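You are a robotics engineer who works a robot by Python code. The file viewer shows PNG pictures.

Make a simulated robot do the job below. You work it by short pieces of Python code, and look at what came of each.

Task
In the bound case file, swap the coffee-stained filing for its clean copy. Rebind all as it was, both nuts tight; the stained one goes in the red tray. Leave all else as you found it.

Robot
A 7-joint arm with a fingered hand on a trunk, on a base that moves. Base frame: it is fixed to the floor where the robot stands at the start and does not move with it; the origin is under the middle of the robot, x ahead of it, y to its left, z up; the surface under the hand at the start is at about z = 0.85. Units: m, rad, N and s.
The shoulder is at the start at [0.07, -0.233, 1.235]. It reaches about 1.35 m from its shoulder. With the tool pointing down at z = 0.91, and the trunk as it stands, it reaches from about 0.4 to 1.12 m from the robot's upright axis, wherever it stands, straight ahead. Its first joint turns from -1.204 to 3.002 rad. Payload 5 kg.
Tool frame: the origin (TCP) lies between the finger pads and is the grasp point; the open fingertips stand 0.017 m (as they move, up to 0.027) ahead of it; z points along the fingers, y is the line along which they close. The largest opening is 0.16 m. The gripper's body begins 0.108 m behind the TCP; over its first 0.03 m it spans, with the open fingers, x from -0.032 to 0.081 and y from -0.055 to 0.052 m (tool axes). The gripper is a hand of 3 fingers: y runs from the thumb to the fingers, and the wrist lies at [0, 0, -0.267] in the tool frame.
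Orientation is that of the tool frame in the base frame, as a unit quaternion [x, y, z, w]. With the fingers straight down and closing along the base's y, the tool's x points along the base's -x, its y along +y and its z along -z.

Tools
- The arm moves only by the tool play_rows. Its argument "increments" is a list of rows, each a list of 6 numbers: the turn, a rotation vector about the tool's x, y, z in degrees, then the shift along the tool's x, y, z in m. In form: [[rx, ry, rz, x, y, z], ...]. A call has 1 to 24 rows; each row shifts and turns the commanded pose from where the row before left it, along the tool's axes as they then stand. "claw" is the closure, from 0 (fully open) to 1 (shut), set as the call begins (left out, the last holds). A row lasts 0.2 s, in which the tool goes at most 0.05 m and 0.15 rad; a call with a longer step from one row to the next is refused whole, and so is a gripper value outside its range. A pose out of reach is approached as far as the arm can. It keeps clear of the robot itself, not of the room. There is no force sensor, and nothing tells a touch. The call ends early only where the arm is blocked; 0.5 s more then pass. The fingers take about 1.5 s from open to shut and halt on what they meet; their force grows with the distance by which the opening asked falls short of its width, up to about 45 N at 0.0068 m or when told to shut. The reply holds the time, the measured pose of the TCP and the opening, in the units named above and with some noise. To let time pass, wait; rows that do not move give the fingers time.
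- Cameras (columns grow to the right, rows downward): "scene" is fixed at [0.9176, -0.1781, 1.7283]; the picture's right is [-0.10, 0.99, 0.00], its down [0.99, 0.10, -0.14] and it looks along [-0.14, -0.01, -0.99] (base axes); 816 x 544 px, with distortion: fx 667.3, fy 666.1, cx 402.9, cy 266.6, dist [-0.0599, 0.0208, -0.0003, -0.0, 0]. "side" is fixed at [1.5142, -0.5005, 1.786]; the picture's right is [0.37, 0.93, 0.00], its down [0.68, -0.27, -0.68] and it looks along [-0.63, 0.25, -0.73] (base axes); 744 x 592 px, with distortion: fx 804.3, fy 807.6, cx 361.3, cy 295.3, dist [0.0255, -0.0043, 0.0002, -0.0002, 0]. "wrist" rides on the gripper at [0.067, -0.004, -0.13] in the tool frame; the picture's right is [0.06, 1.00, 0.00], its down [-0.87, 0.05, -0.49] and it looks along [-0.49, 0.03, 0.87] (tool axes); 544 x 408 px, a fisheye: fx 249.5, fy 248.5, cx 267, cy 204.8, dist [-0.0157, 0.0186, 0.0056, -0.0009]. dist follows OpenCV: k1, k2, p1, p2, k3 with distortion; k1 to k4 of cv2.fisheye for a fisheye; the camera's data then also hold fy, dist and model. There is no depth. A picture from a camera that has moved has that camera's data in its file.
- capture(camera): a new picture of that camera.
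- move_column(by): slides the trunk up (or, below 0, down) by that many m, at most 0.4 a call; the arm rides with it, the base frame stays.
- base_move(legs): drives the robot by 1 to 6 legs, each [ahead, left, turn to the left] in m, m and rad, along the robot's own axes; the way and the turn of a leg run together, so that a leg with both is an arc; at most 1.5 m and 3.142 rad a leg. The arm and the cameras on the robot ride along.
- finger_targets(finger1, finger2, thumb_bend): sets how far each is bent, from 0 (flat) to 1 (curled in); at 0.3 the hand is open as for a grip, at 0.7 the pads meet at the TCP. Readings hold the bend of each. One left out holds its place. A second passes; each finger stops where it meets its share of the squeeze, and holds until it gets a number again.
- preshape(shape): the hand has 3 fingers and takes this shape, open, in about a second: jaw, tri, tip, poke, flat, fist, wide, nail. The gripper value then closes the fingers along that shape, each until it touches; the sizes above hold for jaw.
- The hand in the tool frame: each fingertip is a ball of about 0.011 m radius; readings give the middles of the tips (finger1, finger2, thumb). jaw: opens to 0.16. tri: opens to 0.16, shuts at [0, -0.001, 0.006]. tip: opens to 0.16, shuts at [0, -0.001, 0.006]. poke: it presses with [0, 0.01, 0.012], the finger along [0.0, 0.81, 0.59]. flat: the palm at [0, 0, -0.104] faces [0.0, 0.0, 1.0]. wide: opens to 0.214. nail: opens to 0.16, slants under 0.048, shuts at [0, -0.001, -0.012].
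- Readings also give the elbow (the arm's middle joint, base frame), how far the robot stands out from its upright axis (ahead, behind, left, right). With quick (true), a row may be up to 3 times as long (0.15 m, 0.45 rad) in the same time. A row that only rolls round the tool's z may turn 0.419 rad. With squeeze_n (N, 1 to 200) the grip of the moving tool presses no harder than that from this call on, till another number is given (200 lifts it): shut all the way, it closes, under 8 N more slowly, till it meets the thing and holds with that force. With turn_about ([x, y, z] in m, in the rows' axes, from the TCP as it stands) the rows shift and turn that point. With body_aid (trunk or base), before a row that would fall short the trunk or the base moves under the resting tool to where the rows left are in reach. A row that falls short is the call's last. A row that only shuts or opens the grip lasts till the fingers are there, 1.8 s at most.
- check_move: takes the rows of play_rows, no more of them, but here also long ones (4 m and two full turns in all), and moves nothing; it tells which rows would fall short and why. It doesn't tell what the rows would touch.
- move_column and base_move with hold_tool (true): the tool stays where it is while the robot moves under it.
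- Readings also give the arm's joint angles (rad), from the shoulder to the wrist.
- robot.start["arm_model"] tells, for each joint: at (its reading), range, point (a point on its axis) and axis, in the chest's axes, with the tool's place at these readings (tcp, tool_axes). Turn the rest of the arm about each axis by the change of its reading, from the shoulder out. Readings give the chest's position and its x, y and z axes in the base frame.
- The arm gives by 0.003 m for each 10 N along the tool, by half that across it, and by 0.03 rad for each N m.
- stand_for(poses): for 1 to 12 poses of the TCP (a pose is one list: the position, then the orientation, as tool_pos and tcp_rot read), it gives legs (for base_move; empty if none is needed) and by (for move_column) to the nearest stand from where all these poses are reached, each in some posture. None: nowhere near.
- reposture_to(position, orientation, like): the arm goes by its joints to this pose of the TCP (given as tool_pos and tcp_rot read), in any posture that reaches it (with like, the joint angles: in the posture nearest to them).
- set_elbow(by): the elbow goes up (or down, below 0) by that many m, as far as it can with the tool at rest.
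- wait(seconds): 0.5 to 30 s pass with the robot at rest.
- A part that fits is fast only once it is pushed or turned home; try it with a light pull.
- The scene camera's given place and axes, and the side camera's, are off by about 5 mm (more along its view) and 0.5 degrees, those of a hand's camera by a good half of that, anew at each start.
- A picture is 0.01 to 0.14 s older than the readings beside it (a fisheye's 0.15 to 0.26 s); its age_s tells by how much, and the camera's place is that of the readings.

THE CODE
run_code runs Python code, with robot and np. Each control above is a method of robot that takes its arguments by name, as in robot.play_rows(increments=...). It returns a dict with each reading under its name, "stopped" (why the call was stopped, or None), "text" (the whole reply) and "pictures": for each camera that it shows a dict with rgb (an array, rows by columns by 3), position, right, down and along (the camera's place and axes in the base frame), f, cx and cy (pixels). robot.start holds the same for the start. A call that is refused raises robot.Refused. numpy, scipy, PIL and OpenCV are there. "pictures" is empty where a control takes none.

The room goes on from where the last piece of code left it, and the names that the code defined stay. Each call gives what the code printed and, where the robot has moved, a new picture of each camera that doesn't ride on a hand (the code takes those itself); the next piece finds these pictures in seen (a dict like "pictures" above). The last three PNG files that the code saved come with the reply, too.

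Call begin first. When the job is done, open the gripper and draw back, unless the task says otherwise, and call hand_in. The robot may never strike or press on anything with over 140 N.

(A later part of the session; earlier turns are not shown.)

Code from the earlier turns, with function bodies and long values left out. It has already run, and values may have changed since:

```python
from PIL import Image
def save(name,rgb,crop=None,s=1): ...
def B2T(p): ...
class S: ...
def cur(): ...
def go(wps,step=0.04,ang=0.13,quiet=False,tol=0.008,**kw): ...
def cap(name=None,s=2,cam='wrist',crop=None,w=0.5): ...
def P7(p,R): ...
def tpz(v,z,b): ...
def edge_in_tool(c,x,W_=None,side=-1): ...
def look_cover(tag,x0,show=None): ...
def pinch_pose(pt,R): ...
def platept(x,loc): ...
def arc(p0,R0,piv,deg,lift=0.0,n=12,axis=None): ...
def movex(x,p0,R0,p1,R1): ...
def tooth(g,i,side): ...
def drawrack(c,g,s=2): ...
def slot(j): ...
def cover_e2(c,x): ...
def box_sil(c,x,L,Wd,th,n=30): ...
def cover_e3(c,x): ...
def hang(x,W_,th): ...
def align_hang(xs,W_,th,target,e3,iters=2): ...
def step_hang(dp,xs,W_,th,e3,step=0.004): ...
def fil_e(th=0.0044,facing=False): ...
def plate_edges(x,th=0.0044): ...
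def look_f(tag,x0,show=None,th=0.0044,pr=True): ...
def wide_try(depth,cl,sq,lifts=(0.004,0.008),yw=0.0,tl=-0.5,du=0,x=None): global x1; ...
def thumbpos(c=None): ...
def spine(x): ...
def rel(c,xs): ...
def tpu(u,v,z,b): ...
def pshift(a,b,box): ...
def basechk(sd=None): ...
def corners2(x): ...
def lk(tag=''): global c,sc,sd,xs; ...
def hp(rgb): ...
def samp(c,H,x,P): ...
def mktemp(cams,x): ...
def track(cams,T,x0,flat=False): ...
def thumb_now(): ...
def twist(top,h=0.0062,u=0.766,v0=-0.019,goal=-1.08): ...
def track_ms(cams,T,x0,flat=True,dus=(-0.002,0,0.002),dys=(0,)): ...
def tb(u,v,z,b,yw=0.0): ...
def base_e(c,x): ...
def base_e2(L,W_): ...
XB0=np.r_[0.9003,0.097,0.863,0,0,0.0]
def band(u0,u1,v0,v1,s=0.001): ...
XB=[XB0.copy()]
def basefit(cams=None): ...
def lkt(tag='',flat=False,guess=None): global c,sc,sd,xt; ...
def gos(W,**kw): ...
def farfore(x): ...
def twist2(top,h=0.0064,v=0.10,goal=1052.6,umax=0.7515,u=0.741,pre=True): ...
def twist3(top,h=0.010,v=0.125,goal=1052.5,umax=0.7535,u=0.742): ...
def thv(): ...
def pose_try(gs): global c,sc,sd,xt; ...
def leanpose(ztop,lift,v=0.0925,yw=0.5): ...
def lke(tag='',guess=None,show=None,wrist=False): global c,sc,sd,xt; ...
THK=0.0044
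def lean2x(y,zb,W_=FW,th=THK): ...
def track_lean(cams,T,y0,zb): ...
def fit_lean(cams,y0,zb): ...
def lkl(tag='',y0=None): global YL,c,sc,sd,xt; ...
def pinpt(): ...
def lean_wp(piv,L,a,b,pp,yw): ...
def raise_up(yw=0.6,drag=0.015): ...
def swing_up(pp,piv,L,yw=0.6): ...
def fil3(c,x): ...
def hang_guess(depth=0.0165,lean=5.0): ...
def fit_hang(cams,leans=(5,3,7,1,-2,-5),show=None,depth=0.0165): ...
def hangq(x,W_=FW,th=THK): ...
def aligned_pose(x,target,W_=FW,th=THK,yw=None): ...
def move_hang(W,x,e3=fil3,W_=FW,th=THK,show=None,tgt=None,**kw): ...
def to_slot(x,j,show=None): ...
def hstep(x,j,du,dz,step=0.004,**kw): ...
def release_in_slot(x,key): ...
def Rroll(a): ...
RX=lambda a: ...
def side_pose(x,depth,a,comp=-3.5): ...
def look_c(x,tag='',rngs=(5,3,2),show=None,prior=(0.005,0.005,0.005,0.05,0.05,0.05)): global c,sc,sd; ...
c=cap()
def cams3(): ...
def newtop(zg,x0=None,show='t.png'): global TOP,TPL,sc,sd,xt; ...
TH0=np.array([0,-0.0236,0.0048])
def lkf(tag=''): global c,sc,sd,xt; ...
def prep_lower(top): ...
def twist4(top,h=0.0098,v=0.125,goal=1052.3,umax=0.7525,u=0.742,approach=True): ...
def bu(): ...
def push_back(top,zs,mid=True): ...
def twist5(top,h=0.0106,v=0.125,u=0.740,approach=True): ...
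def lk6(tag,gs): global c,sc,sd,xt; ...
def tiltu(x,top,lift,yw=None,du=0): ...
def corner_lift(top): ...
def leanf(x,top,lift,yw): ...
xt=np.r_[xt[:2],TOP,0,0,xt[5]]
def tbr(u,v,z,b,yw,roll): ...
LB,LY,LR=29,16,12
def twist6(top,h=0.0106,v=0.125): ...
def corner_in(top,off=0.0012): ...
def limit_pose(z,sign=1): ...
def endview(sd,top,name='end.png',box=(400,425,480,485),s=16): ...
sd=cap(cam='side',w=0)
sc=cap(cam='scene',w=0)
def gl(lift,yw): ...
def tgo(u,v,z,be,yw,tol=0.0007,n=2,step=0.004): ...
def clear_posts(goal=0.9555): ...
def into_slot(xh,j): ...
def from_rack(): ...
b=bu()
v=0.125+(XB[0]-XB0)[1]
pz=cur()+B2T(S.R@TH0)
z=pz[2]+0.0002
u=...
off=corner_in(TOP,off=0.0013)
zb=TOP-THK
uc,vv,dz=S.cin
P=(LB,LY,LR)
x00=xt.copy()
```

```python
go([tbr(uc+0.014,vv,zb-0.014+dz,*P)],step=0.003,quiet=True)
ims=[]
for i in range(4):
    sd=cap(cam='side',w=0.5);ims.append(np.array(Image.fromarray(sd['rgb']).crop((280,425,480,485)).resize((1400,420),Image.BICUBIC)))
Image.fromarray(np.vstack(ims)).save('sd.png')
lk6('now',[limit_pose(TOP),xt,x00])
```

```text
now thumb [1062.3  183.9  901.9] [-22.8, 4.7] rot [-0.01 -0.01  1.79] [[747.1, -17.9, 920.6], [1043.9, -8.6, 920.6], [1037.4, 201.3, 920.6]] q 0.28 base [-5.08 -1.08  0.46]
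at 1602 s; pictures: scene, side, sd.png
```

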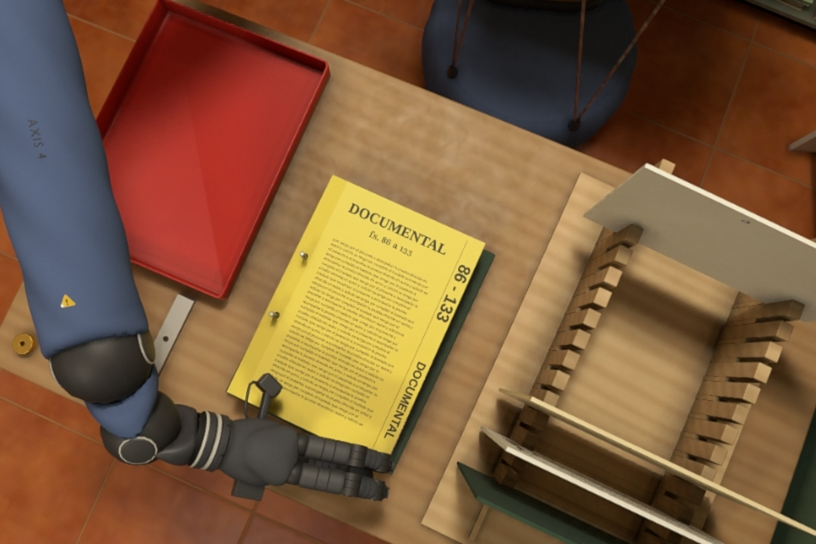

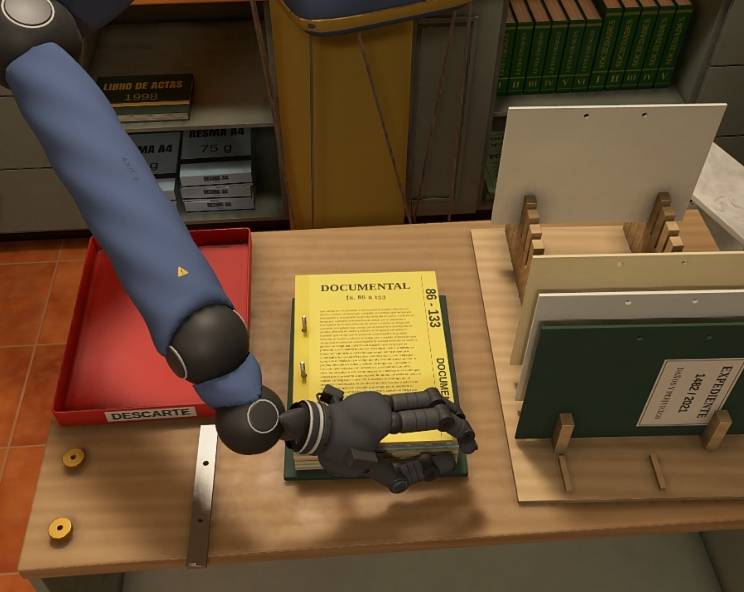

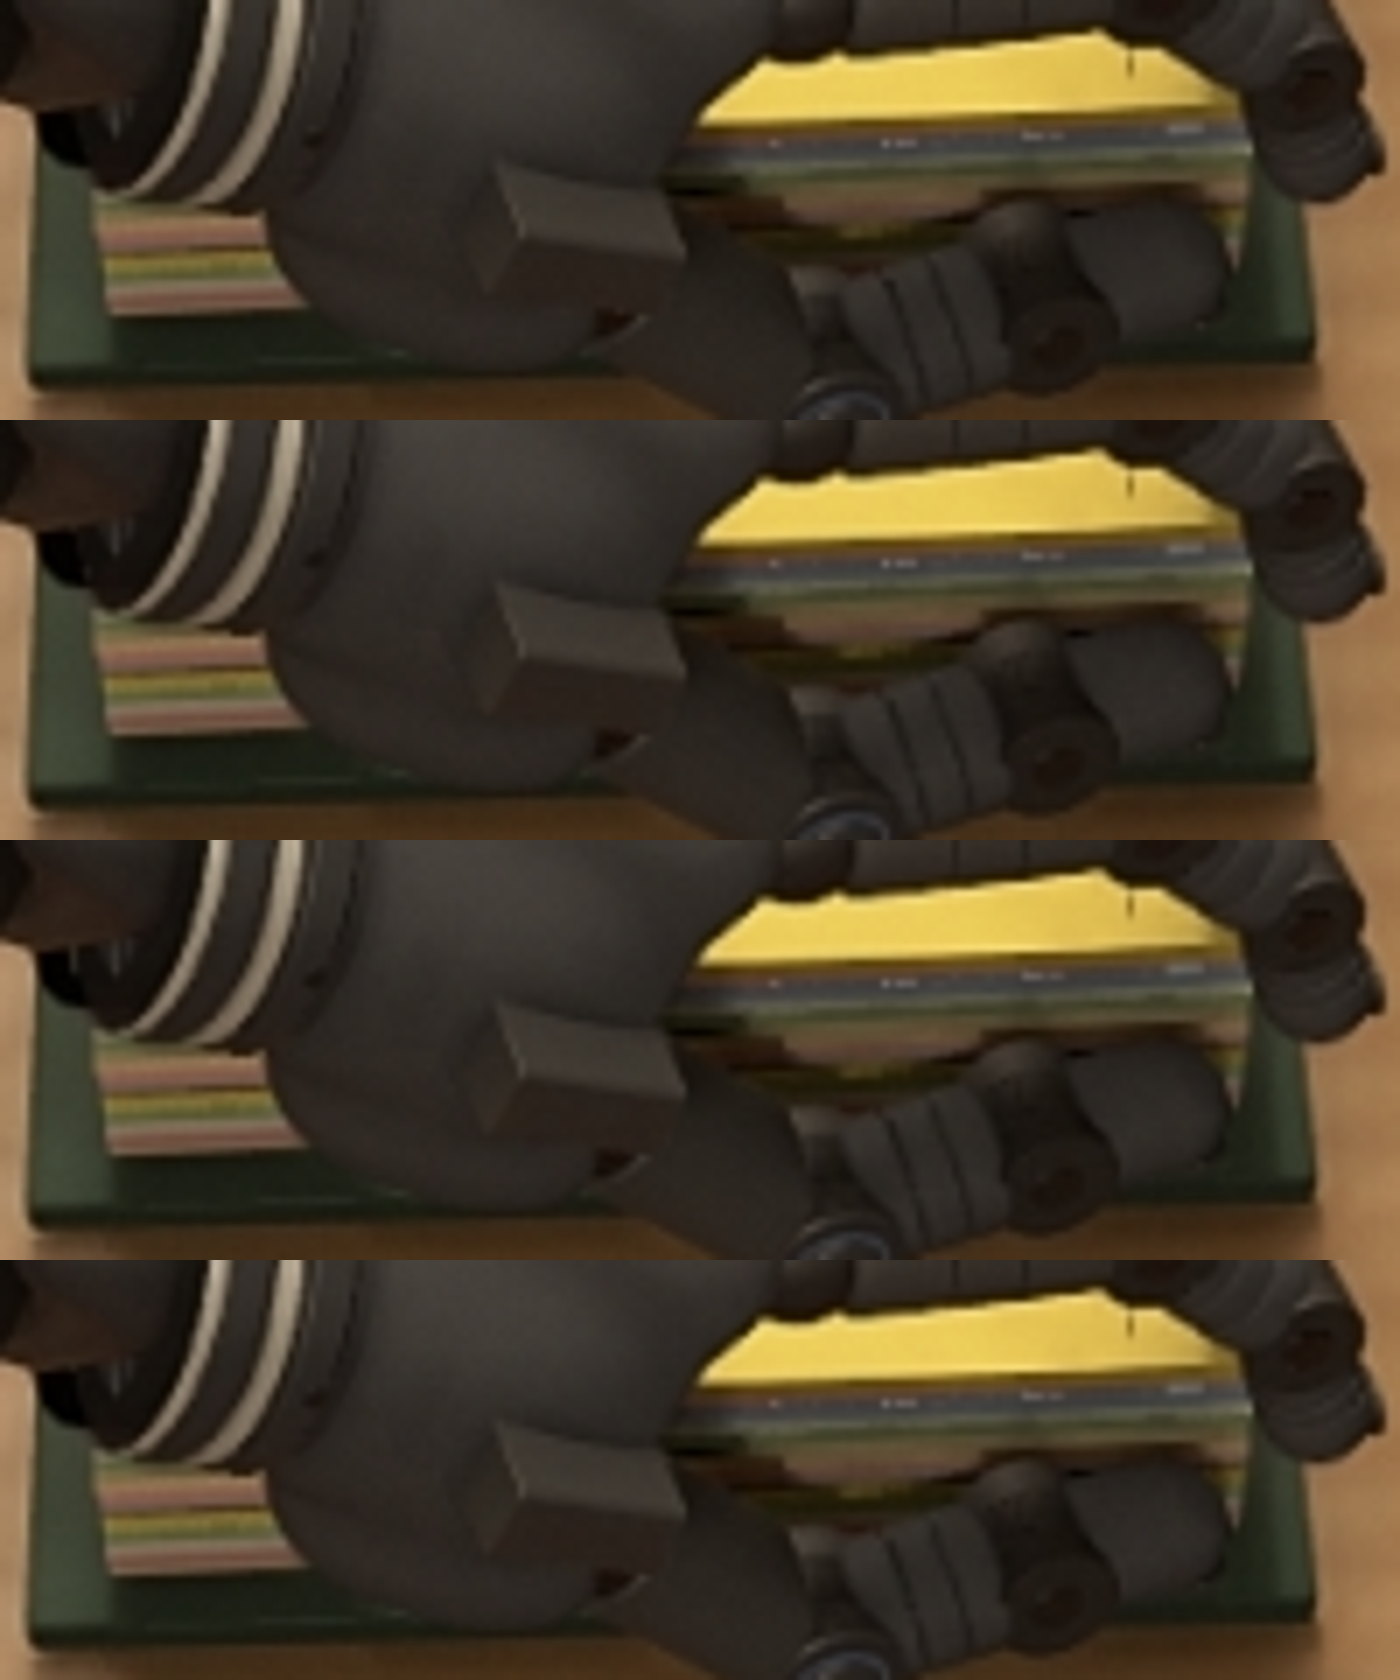

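```python
gos([tbr(1.076,vv,zb-0.01,*P),tbr(1.076,0.17,TOP+0.025,*P),tb(1.04,0.10,TOP+0.055,35,15),tb(0.87,0.08,TOP+0.065,55,5)],step=0.03,quiet=True)
lkf('flat');endview(sd,TOP,box=(395,425,475,485),name='end0.png')
twist6(TOP,h=0.0113);endview(sd,TOP,box=(395,425,475,485))
```

```text
flat thumb [867.6  81.1 986.1] [-22.8, 4.7] u 892.2 yaw 1.79 far 1037.8 q 0.48 base [-5.12 -1.    0.48]
z vision 0.0112 reading 0.0109
0.7383 thumb [738.5 125.3 931. ] [-22.8, 4.7] u 894.1 yaw 1.45 far 1040.3 q 0.4 base [-5.1  -1.06  0.52]
0.7413 thumb [740.8 124.9 931.5] [-22.8, 4.4] u 895.9 yaw 0.67 far 1043.3 q 0.4 base [-5.11 -1.06  0.5 ]
0.7433 thumb [742.6 124.9 930.9] [-22.8, 4.4] u 897.3 yaw -0.19 far 1046.1 q 0.38 base [-5.09 -0.99  0.46]
0.7441 thumb [743.4 124.6 931.9] [-23.6, 4.0] u 898.0 yaw -0.65 far 1047.6 q 0.4 base [-5.11 -0.96  0.44]
done thumb [725.4 124.7 932.5] [-24.1, 5.1] u 898.0 yaw -0.65 far 1047.5 q 0.38 base [-5.09 -0.95  0.44]
at 1620 s; pictures: scene, side, end0.png, sd.png, end.png
```

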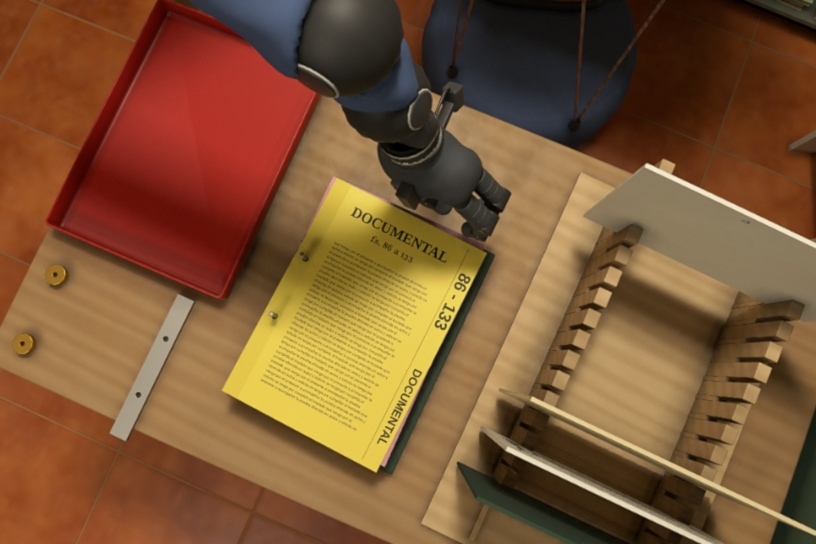

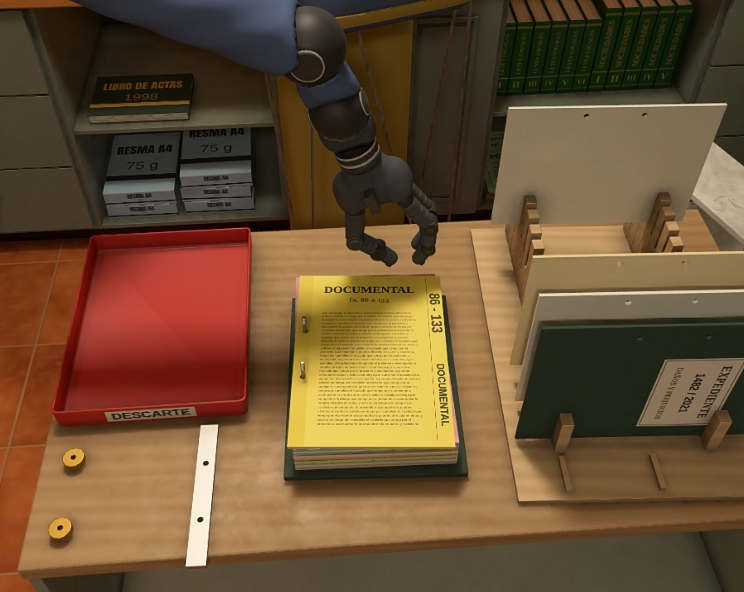

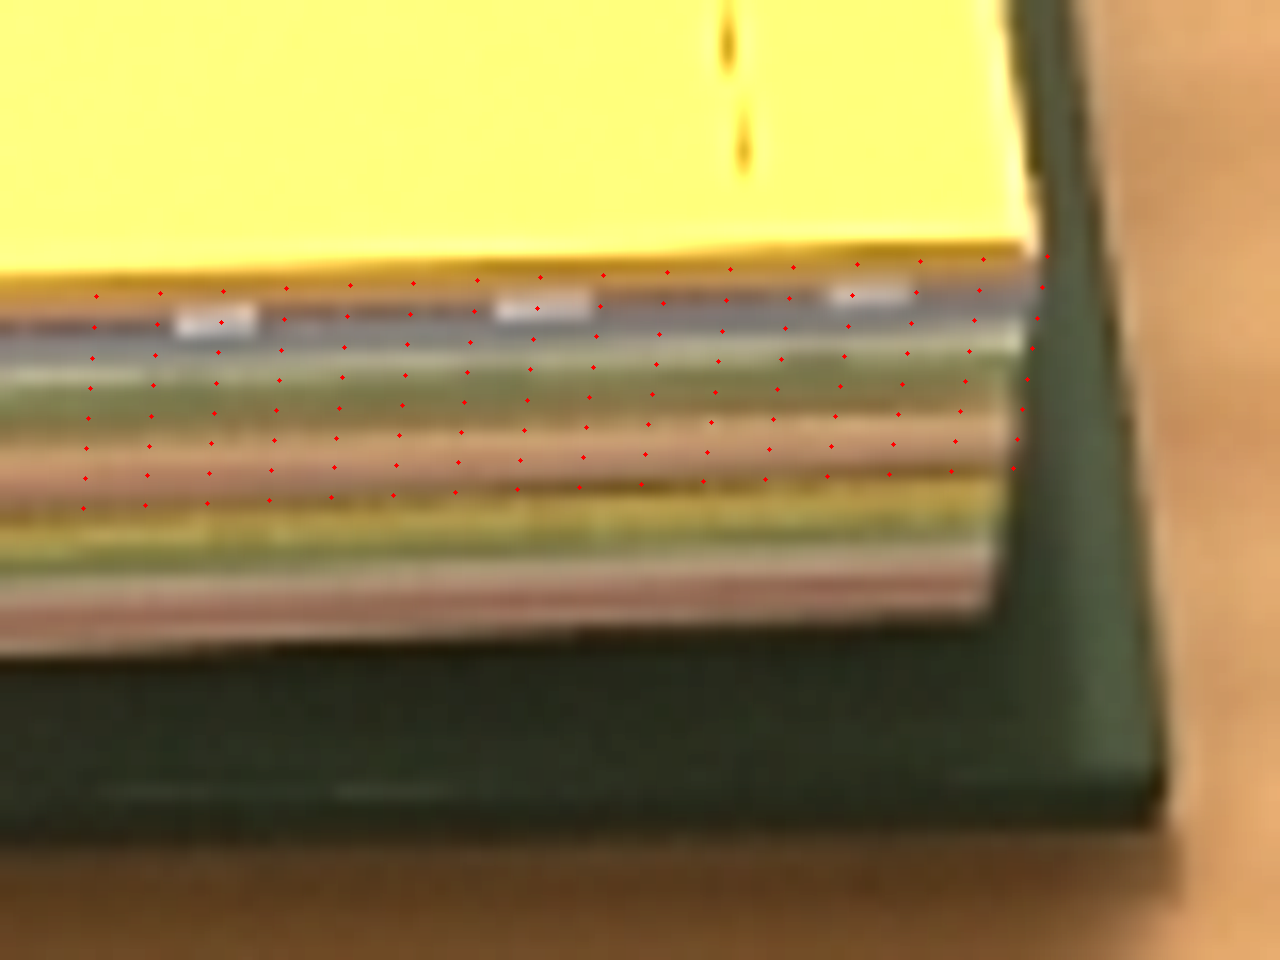

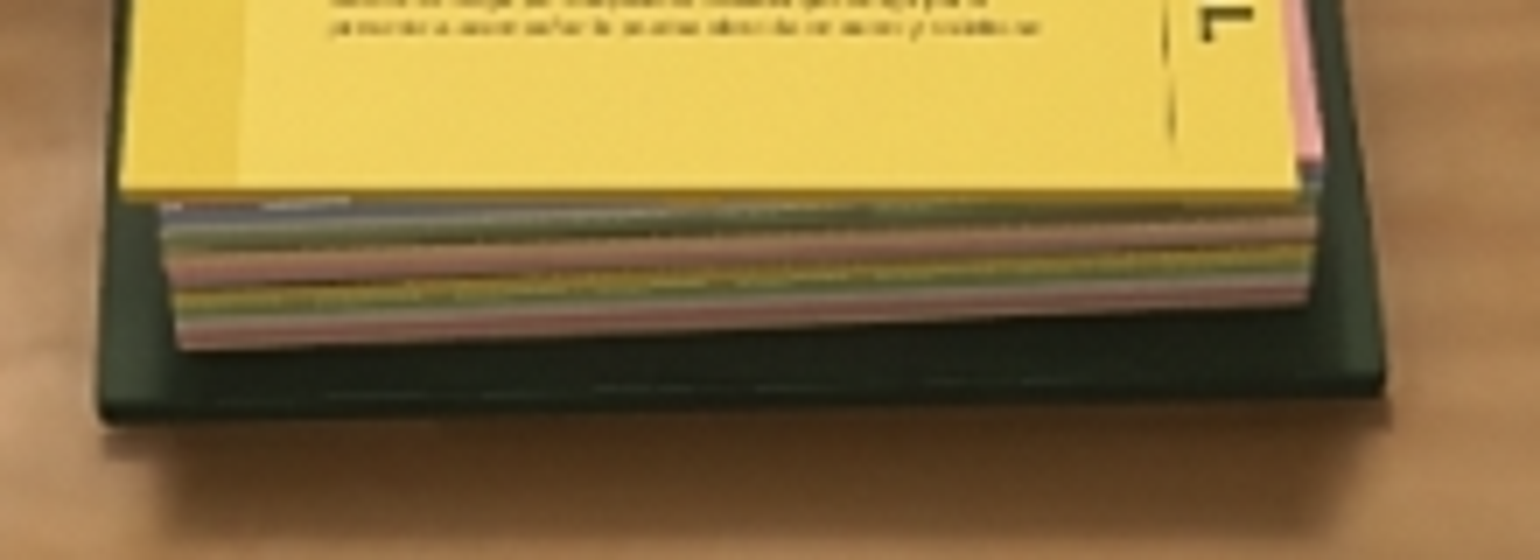

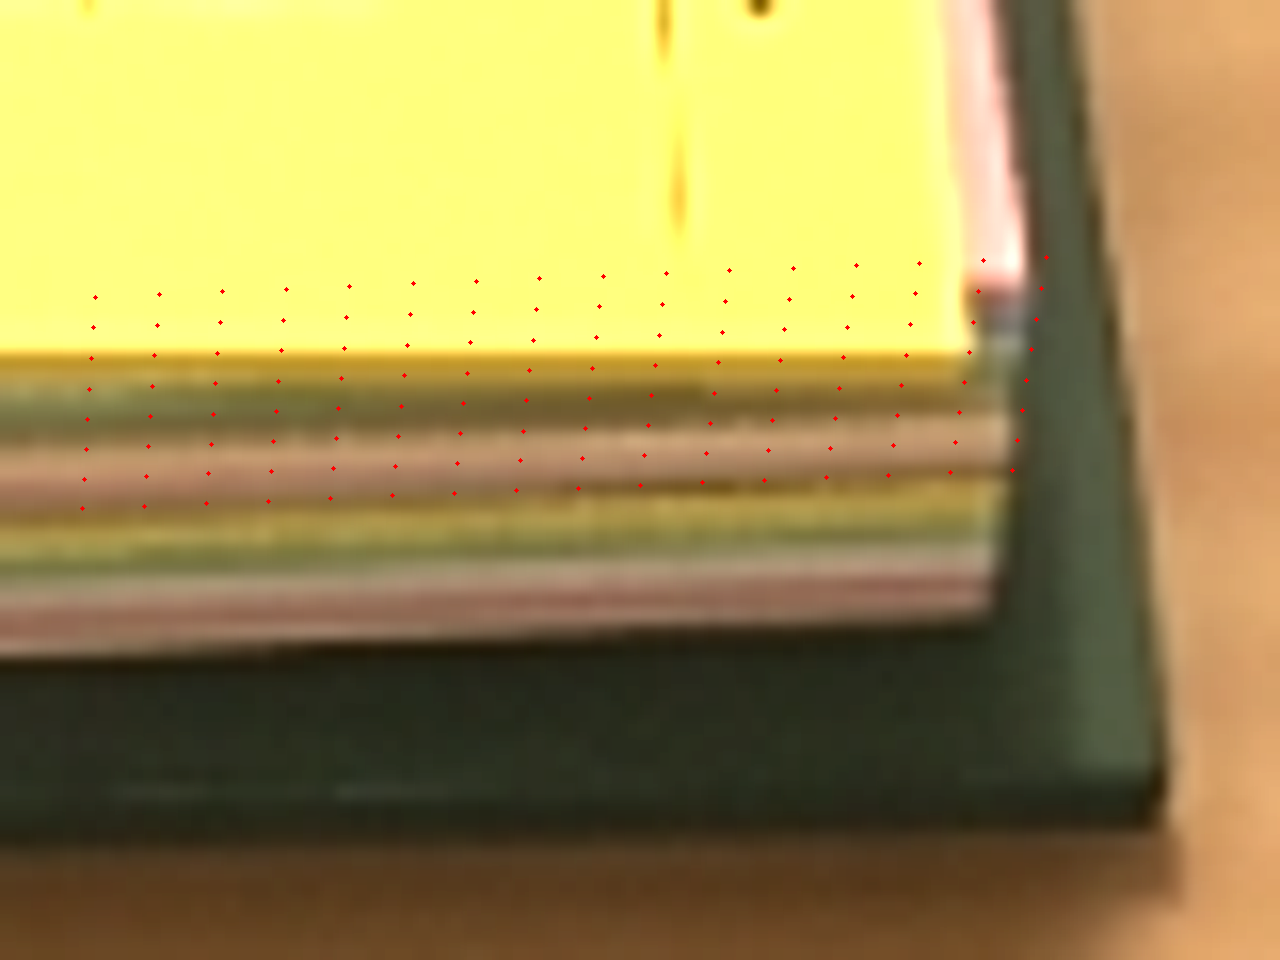

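```python
def corner_in(top,off=0.0018,zo=0.0132):
    b=bu();zb=top-THK;z0=zb-zo;vv=0.185+(XB[0]-XB0)[1];ue=farfore(xt)/1000;P=(LB,LY,LR)
    gos([tb(0.73,0.125,top+0.05,70,0),tb(0.87,0.08,top+0.065,55,5),tb(1.04,0.10,top+0.05,35,15),tbr(1.076,0.17,top+0.02,*P),tbr(1.074,vv,z0,*P)],step=0.03,quiet=True)
    du=0;dz=0
    for uu in (ue+0.012,ue+0.008,ue+0.0045,ue+off):
        go([tbr(uu+du,vv,z0+dz,*P)],step=0.002,quiet=True);tv=thv()/1000;tr=thumb_now();e=0.5*tv+0.5*tr-[uu,vv,z0]
        print('offset vision',round((tv[0]-ue)*1000,1),'reading',round((tr[0]-ue)*1000,1),'z',round((tv[2]-zb)*1000,1),round((tr[2]-zb)*1000,1))
        if uu>ue+off: du-=0.7*e[0];dz-=0.7*e[2]
    S.cin=(ue+off+du,vv,dz);return (0.5*tv[0]+0.5*tr[0]-ue)*1000
x00=xt.copy();off=corner_in(TOP);print(off,S.cin)
zb=TOP-THK;uc,vv,dz=S.cin
go([tbr(uc,vv,zb-0.006+dz,*P)],step=0.003,quiet=True);lk6('up',gl(0.005,-0.5))
save('w.png',c['rgb'],None,2);save('sd.png',sd['rgb'],(270,340,510,500),6)
```

```text
offset vision 11.0 reading 11.0 z -11.5 -13.1
offset vision 8.8 reading 8.4 z -11.6 -12.7
offset vision 4.5 reading 3.9 z -13.1 -13.2
offset vision 4.3 reading 2.6 z -13.7 -14.7
3.445289655689132 (np.float64(1.0498705759046363), np.float64(0.18404768749464614), np.float64(-0.001442735789625904))
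up thumb [1049.4  185.   908.7] [-23.7, 5.2] rot [ 0.   -0.61 -0.15] [[747.4, -12.4, 920.6], [1044.4, -13.2, 923.7], [1045.0, 196.8, 923.7]] q 0.46 base [-5.14 -1.    0.43]
at 1635 s; pictures: scene, side, w.png, sd.png
```

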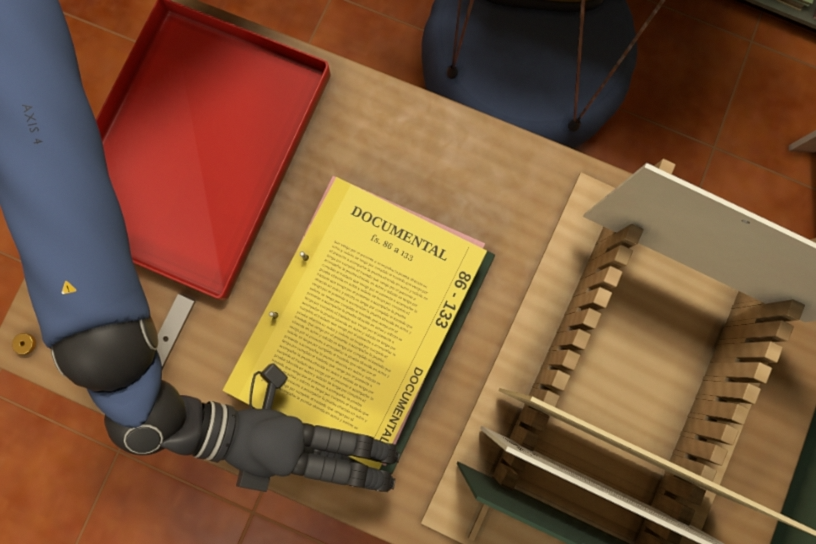

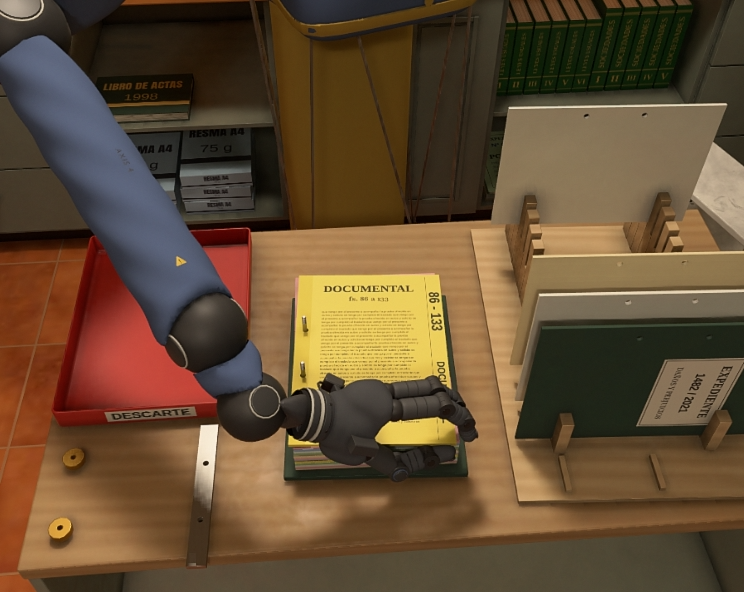

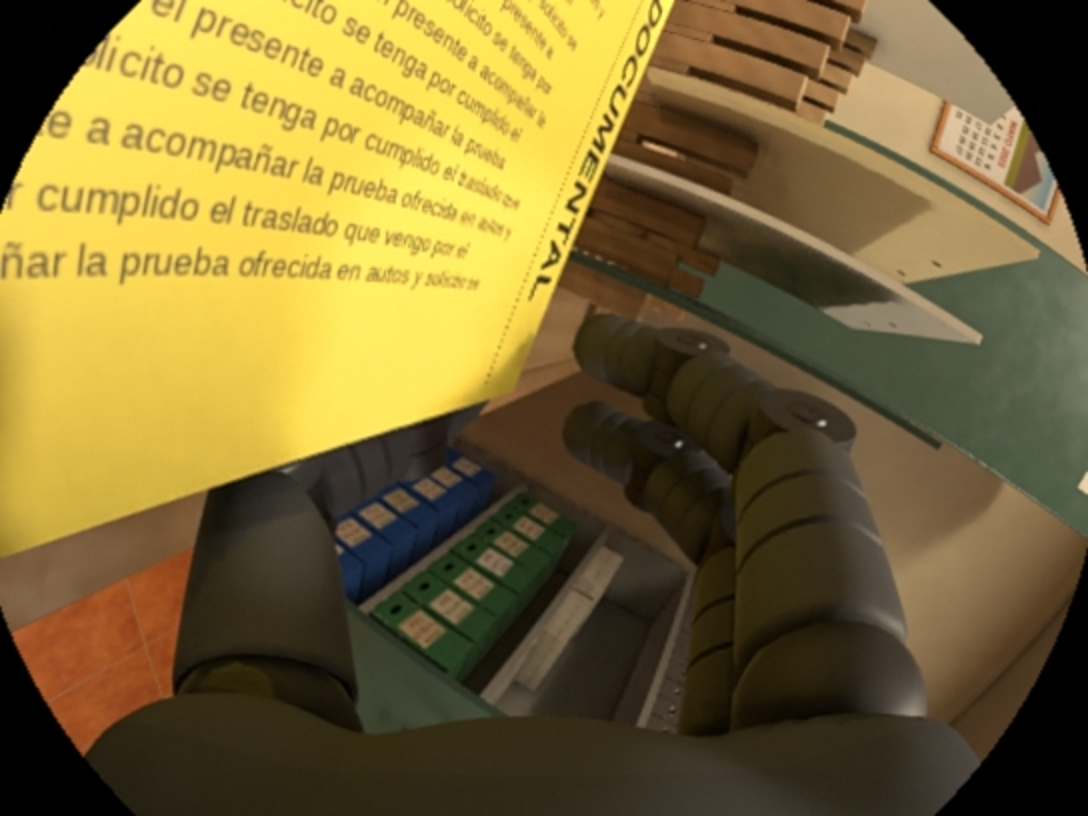

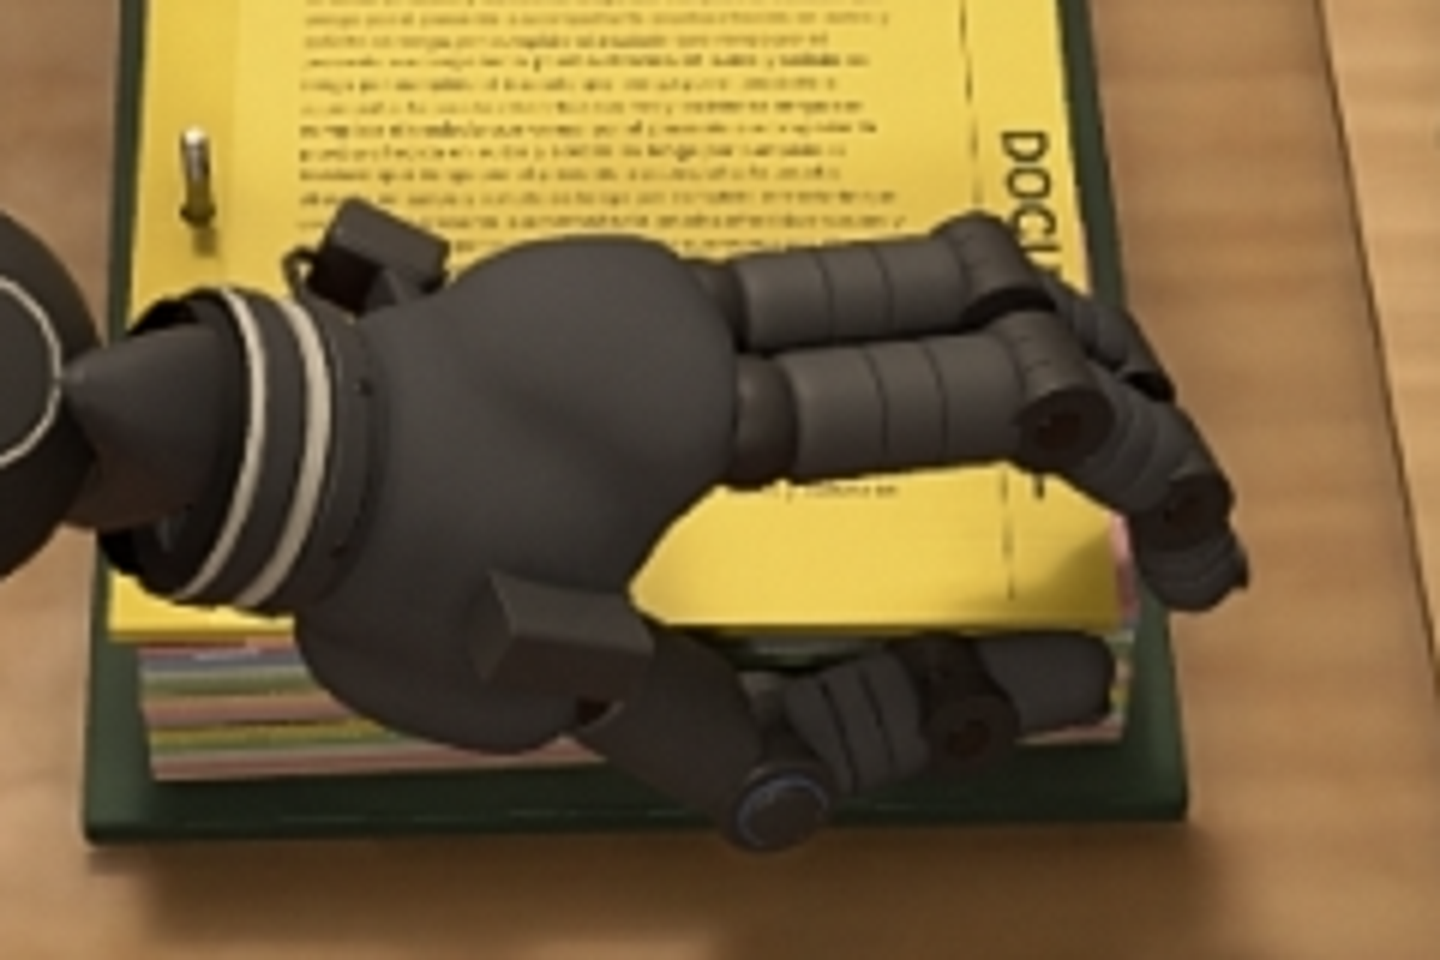

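```python
def corner_out(top):
    zb=top-THK;uc,vv,dz=S.cin
    go([tbr(uc,vv,zb-0.0135+dz,*P),tbr(uc+0.016,vv,zb-0.0135+dz,*P)],step=0.004,quiet=True)
    gos([tbr(1.076,vv,zb-0.01,*P),tbr(1.076,0.17,top+0.025,*P),tb(1.04,0.10,top+0.055,35,15),tb(0.87,0.08,top+0.065,55,5)],step=0.03,quiet=True)
corner_out(TOP);xt=x00.copy()
lkf('flat');endview(sd,TOP,box=(395,425,475,485),name='end0.png')
twist6(TOP,h=0.0110);endview(sd,TOP,box=(395,425,475,485))
```

```text
flat thumb [869.9  80.5 985.8] [-23.6, 5.3] u 897.3 yaw -0.23 far 1046.2 q 0.59 base [-5.11 -0.95  0.43]
z vision 0.0106 reading 0.01
0.7444 thumb [743.8 125.  931.8] [-23.6, 5.3] u 898.2 yaw -0.75 far 1047.9 q 0.4 base [-5.1  -0.94  0.44]
done thumb [724.3 125.  931.5] [-23.6, 5.3] u 898.0 yaw -0.68 far 1047.6 q 0.38 base [-5.1  -0.94  0.44]
at 1651 s; pictures: scene, side, end0.png, sd.png, end.png
```

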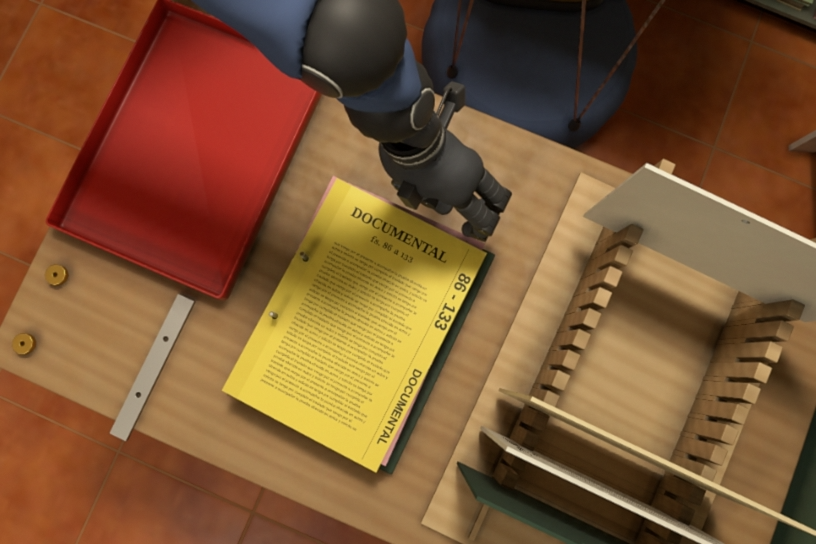

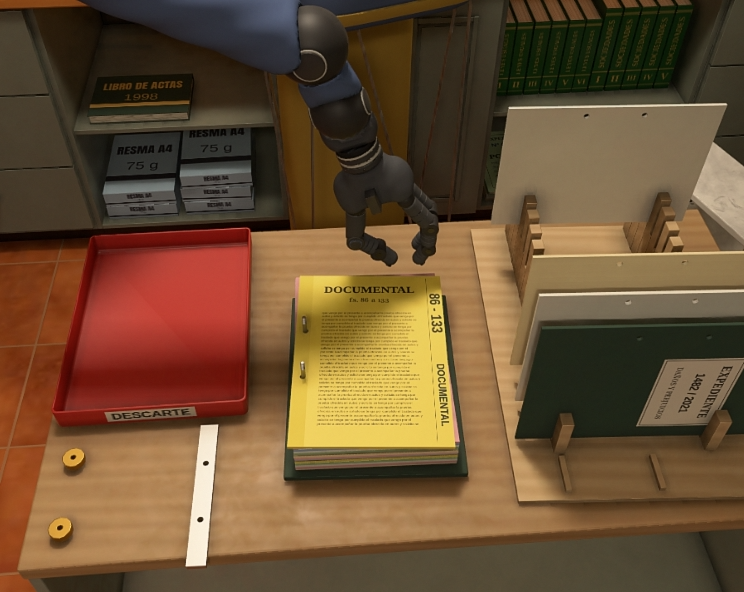

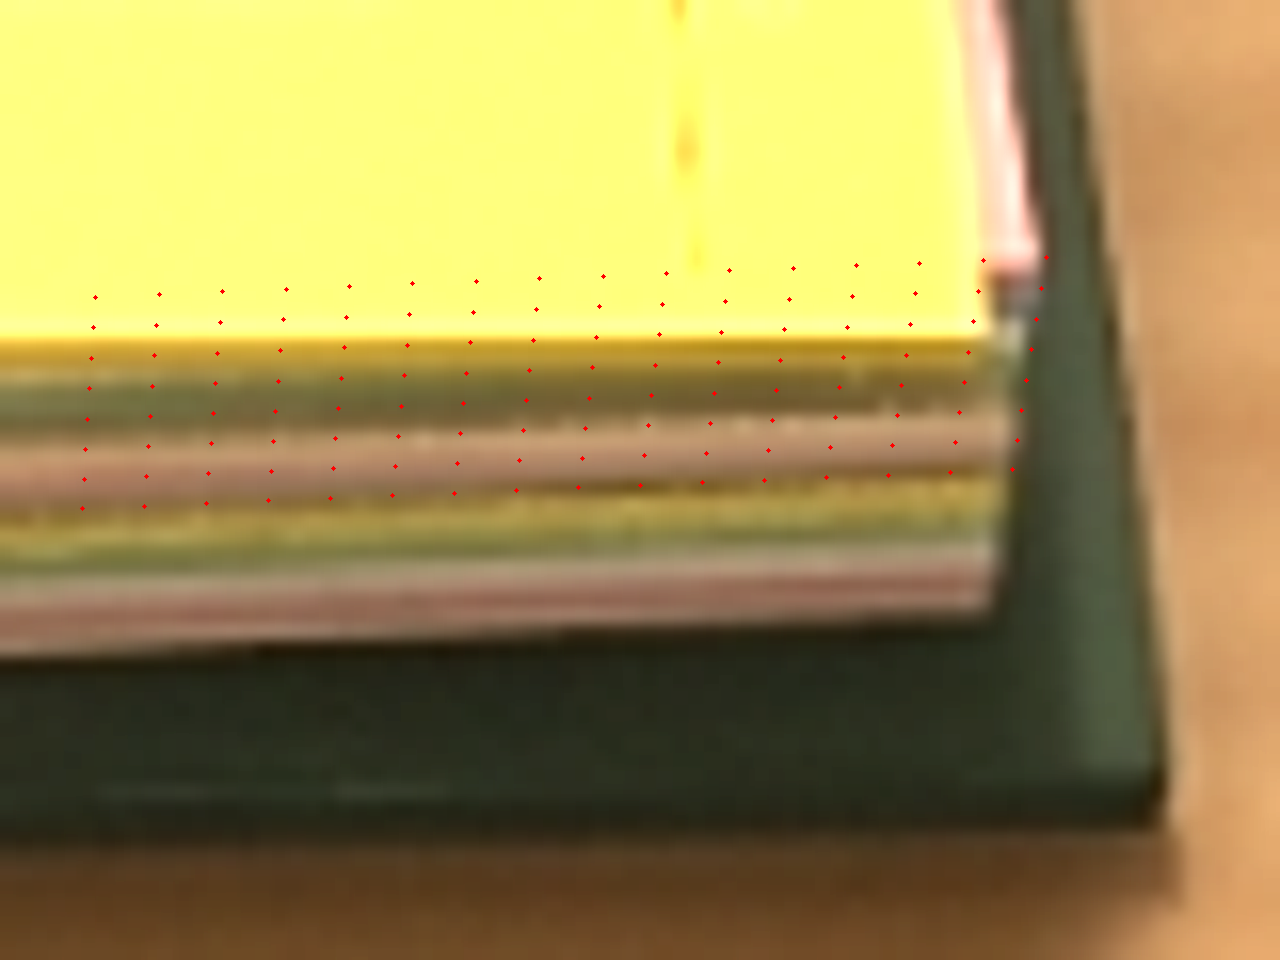

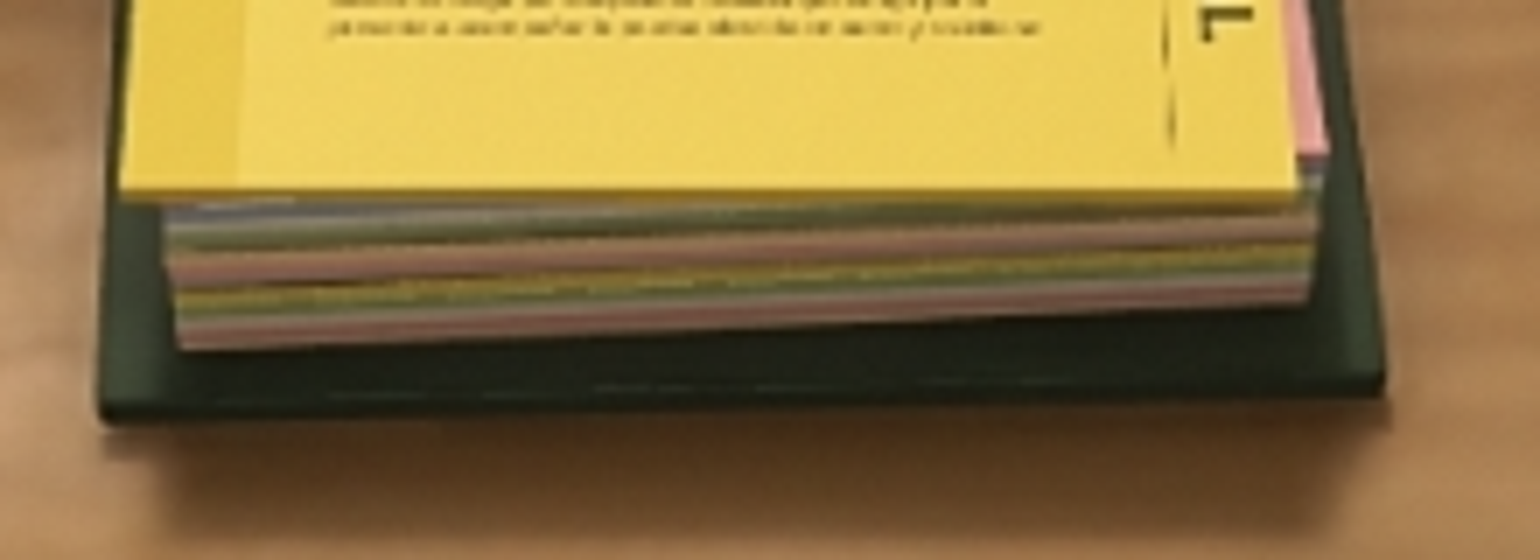

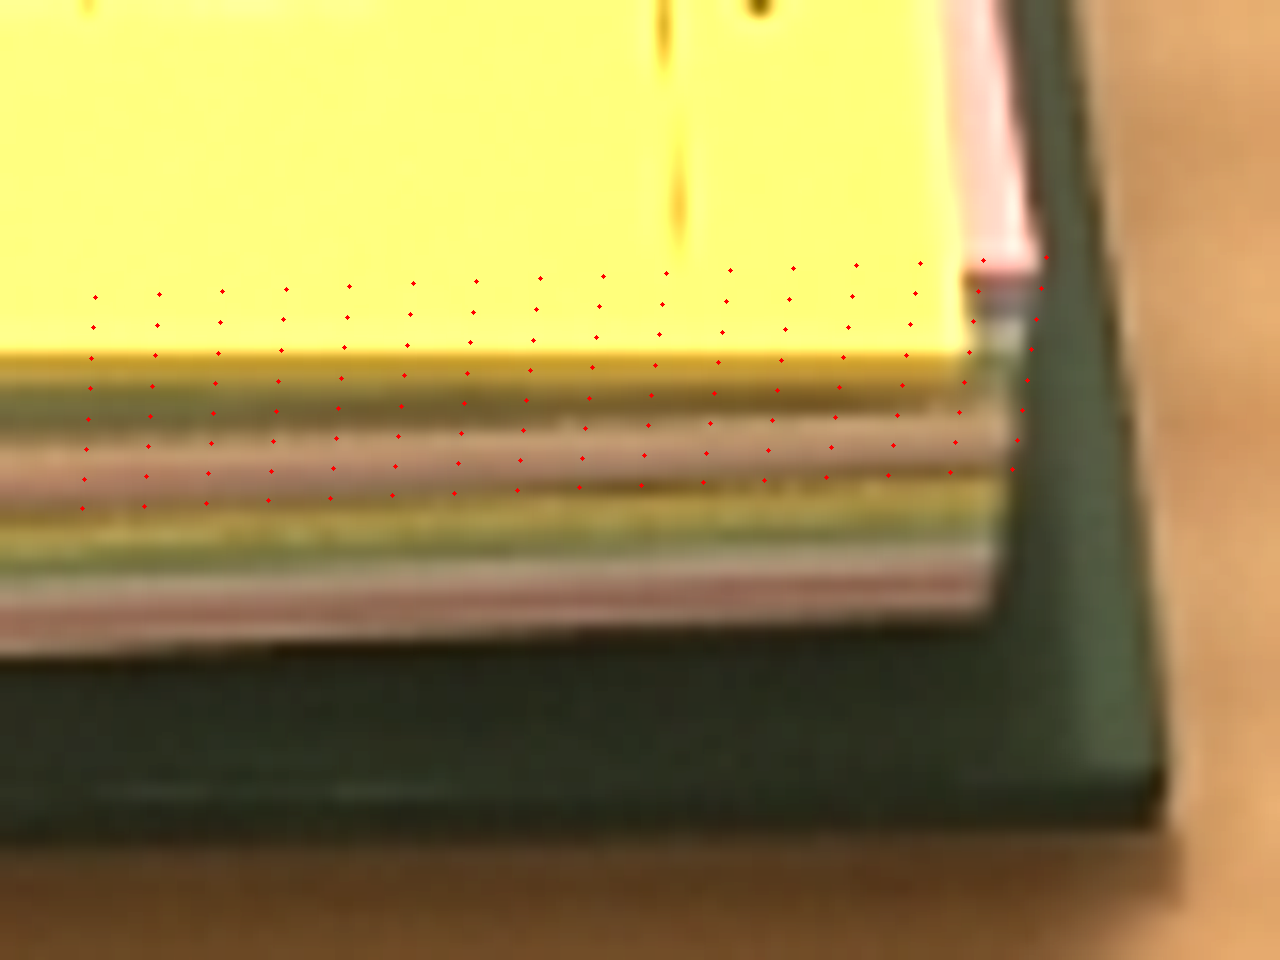

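```python
x00=xt.copy();off=corner_in(TOP,off=0.0016);print(off,S.cin)
zb=TOP-THK;uc,vv,dz=S.cin
go([tbr(uc,vv,zb-0.004+dz,*P)],step=0.003,quiet=True);lk6('up',gl(0.006,-0.5))
save('w.png',c['rgb'],None,2);save('sd.png',sd['rgb'],(270,340,510,500),6)
```

```text
offset vision 10.8 reading 11.0 z -10.8 -12.3
offset vision 7.8 reading 7.5 z -12.8 -13.5
offset vision 5.3 reading 4.5 z -13.1 -14.8
offset vision 2.7 reading 1.7 z -11.9 -13.6
2.2051601932124854 (np.float64(1.050004004265017), np.float64(0.18405774691389587), np.float64(-0.0007013723429496466))
up thumb [1049.9  184.9  912.6] [-22.6, 4.6] rot [ 0.02 -1.56 -0.53] [[747.2, -11.7, 920.4], [1044.0, -14.5, 928.5], [1046.0, 195.5, 928.6]] q 0.47 base [-5.13 -0.98  0.43]
at 1667 s; pictures: scene, side, w.png, sd.png
```

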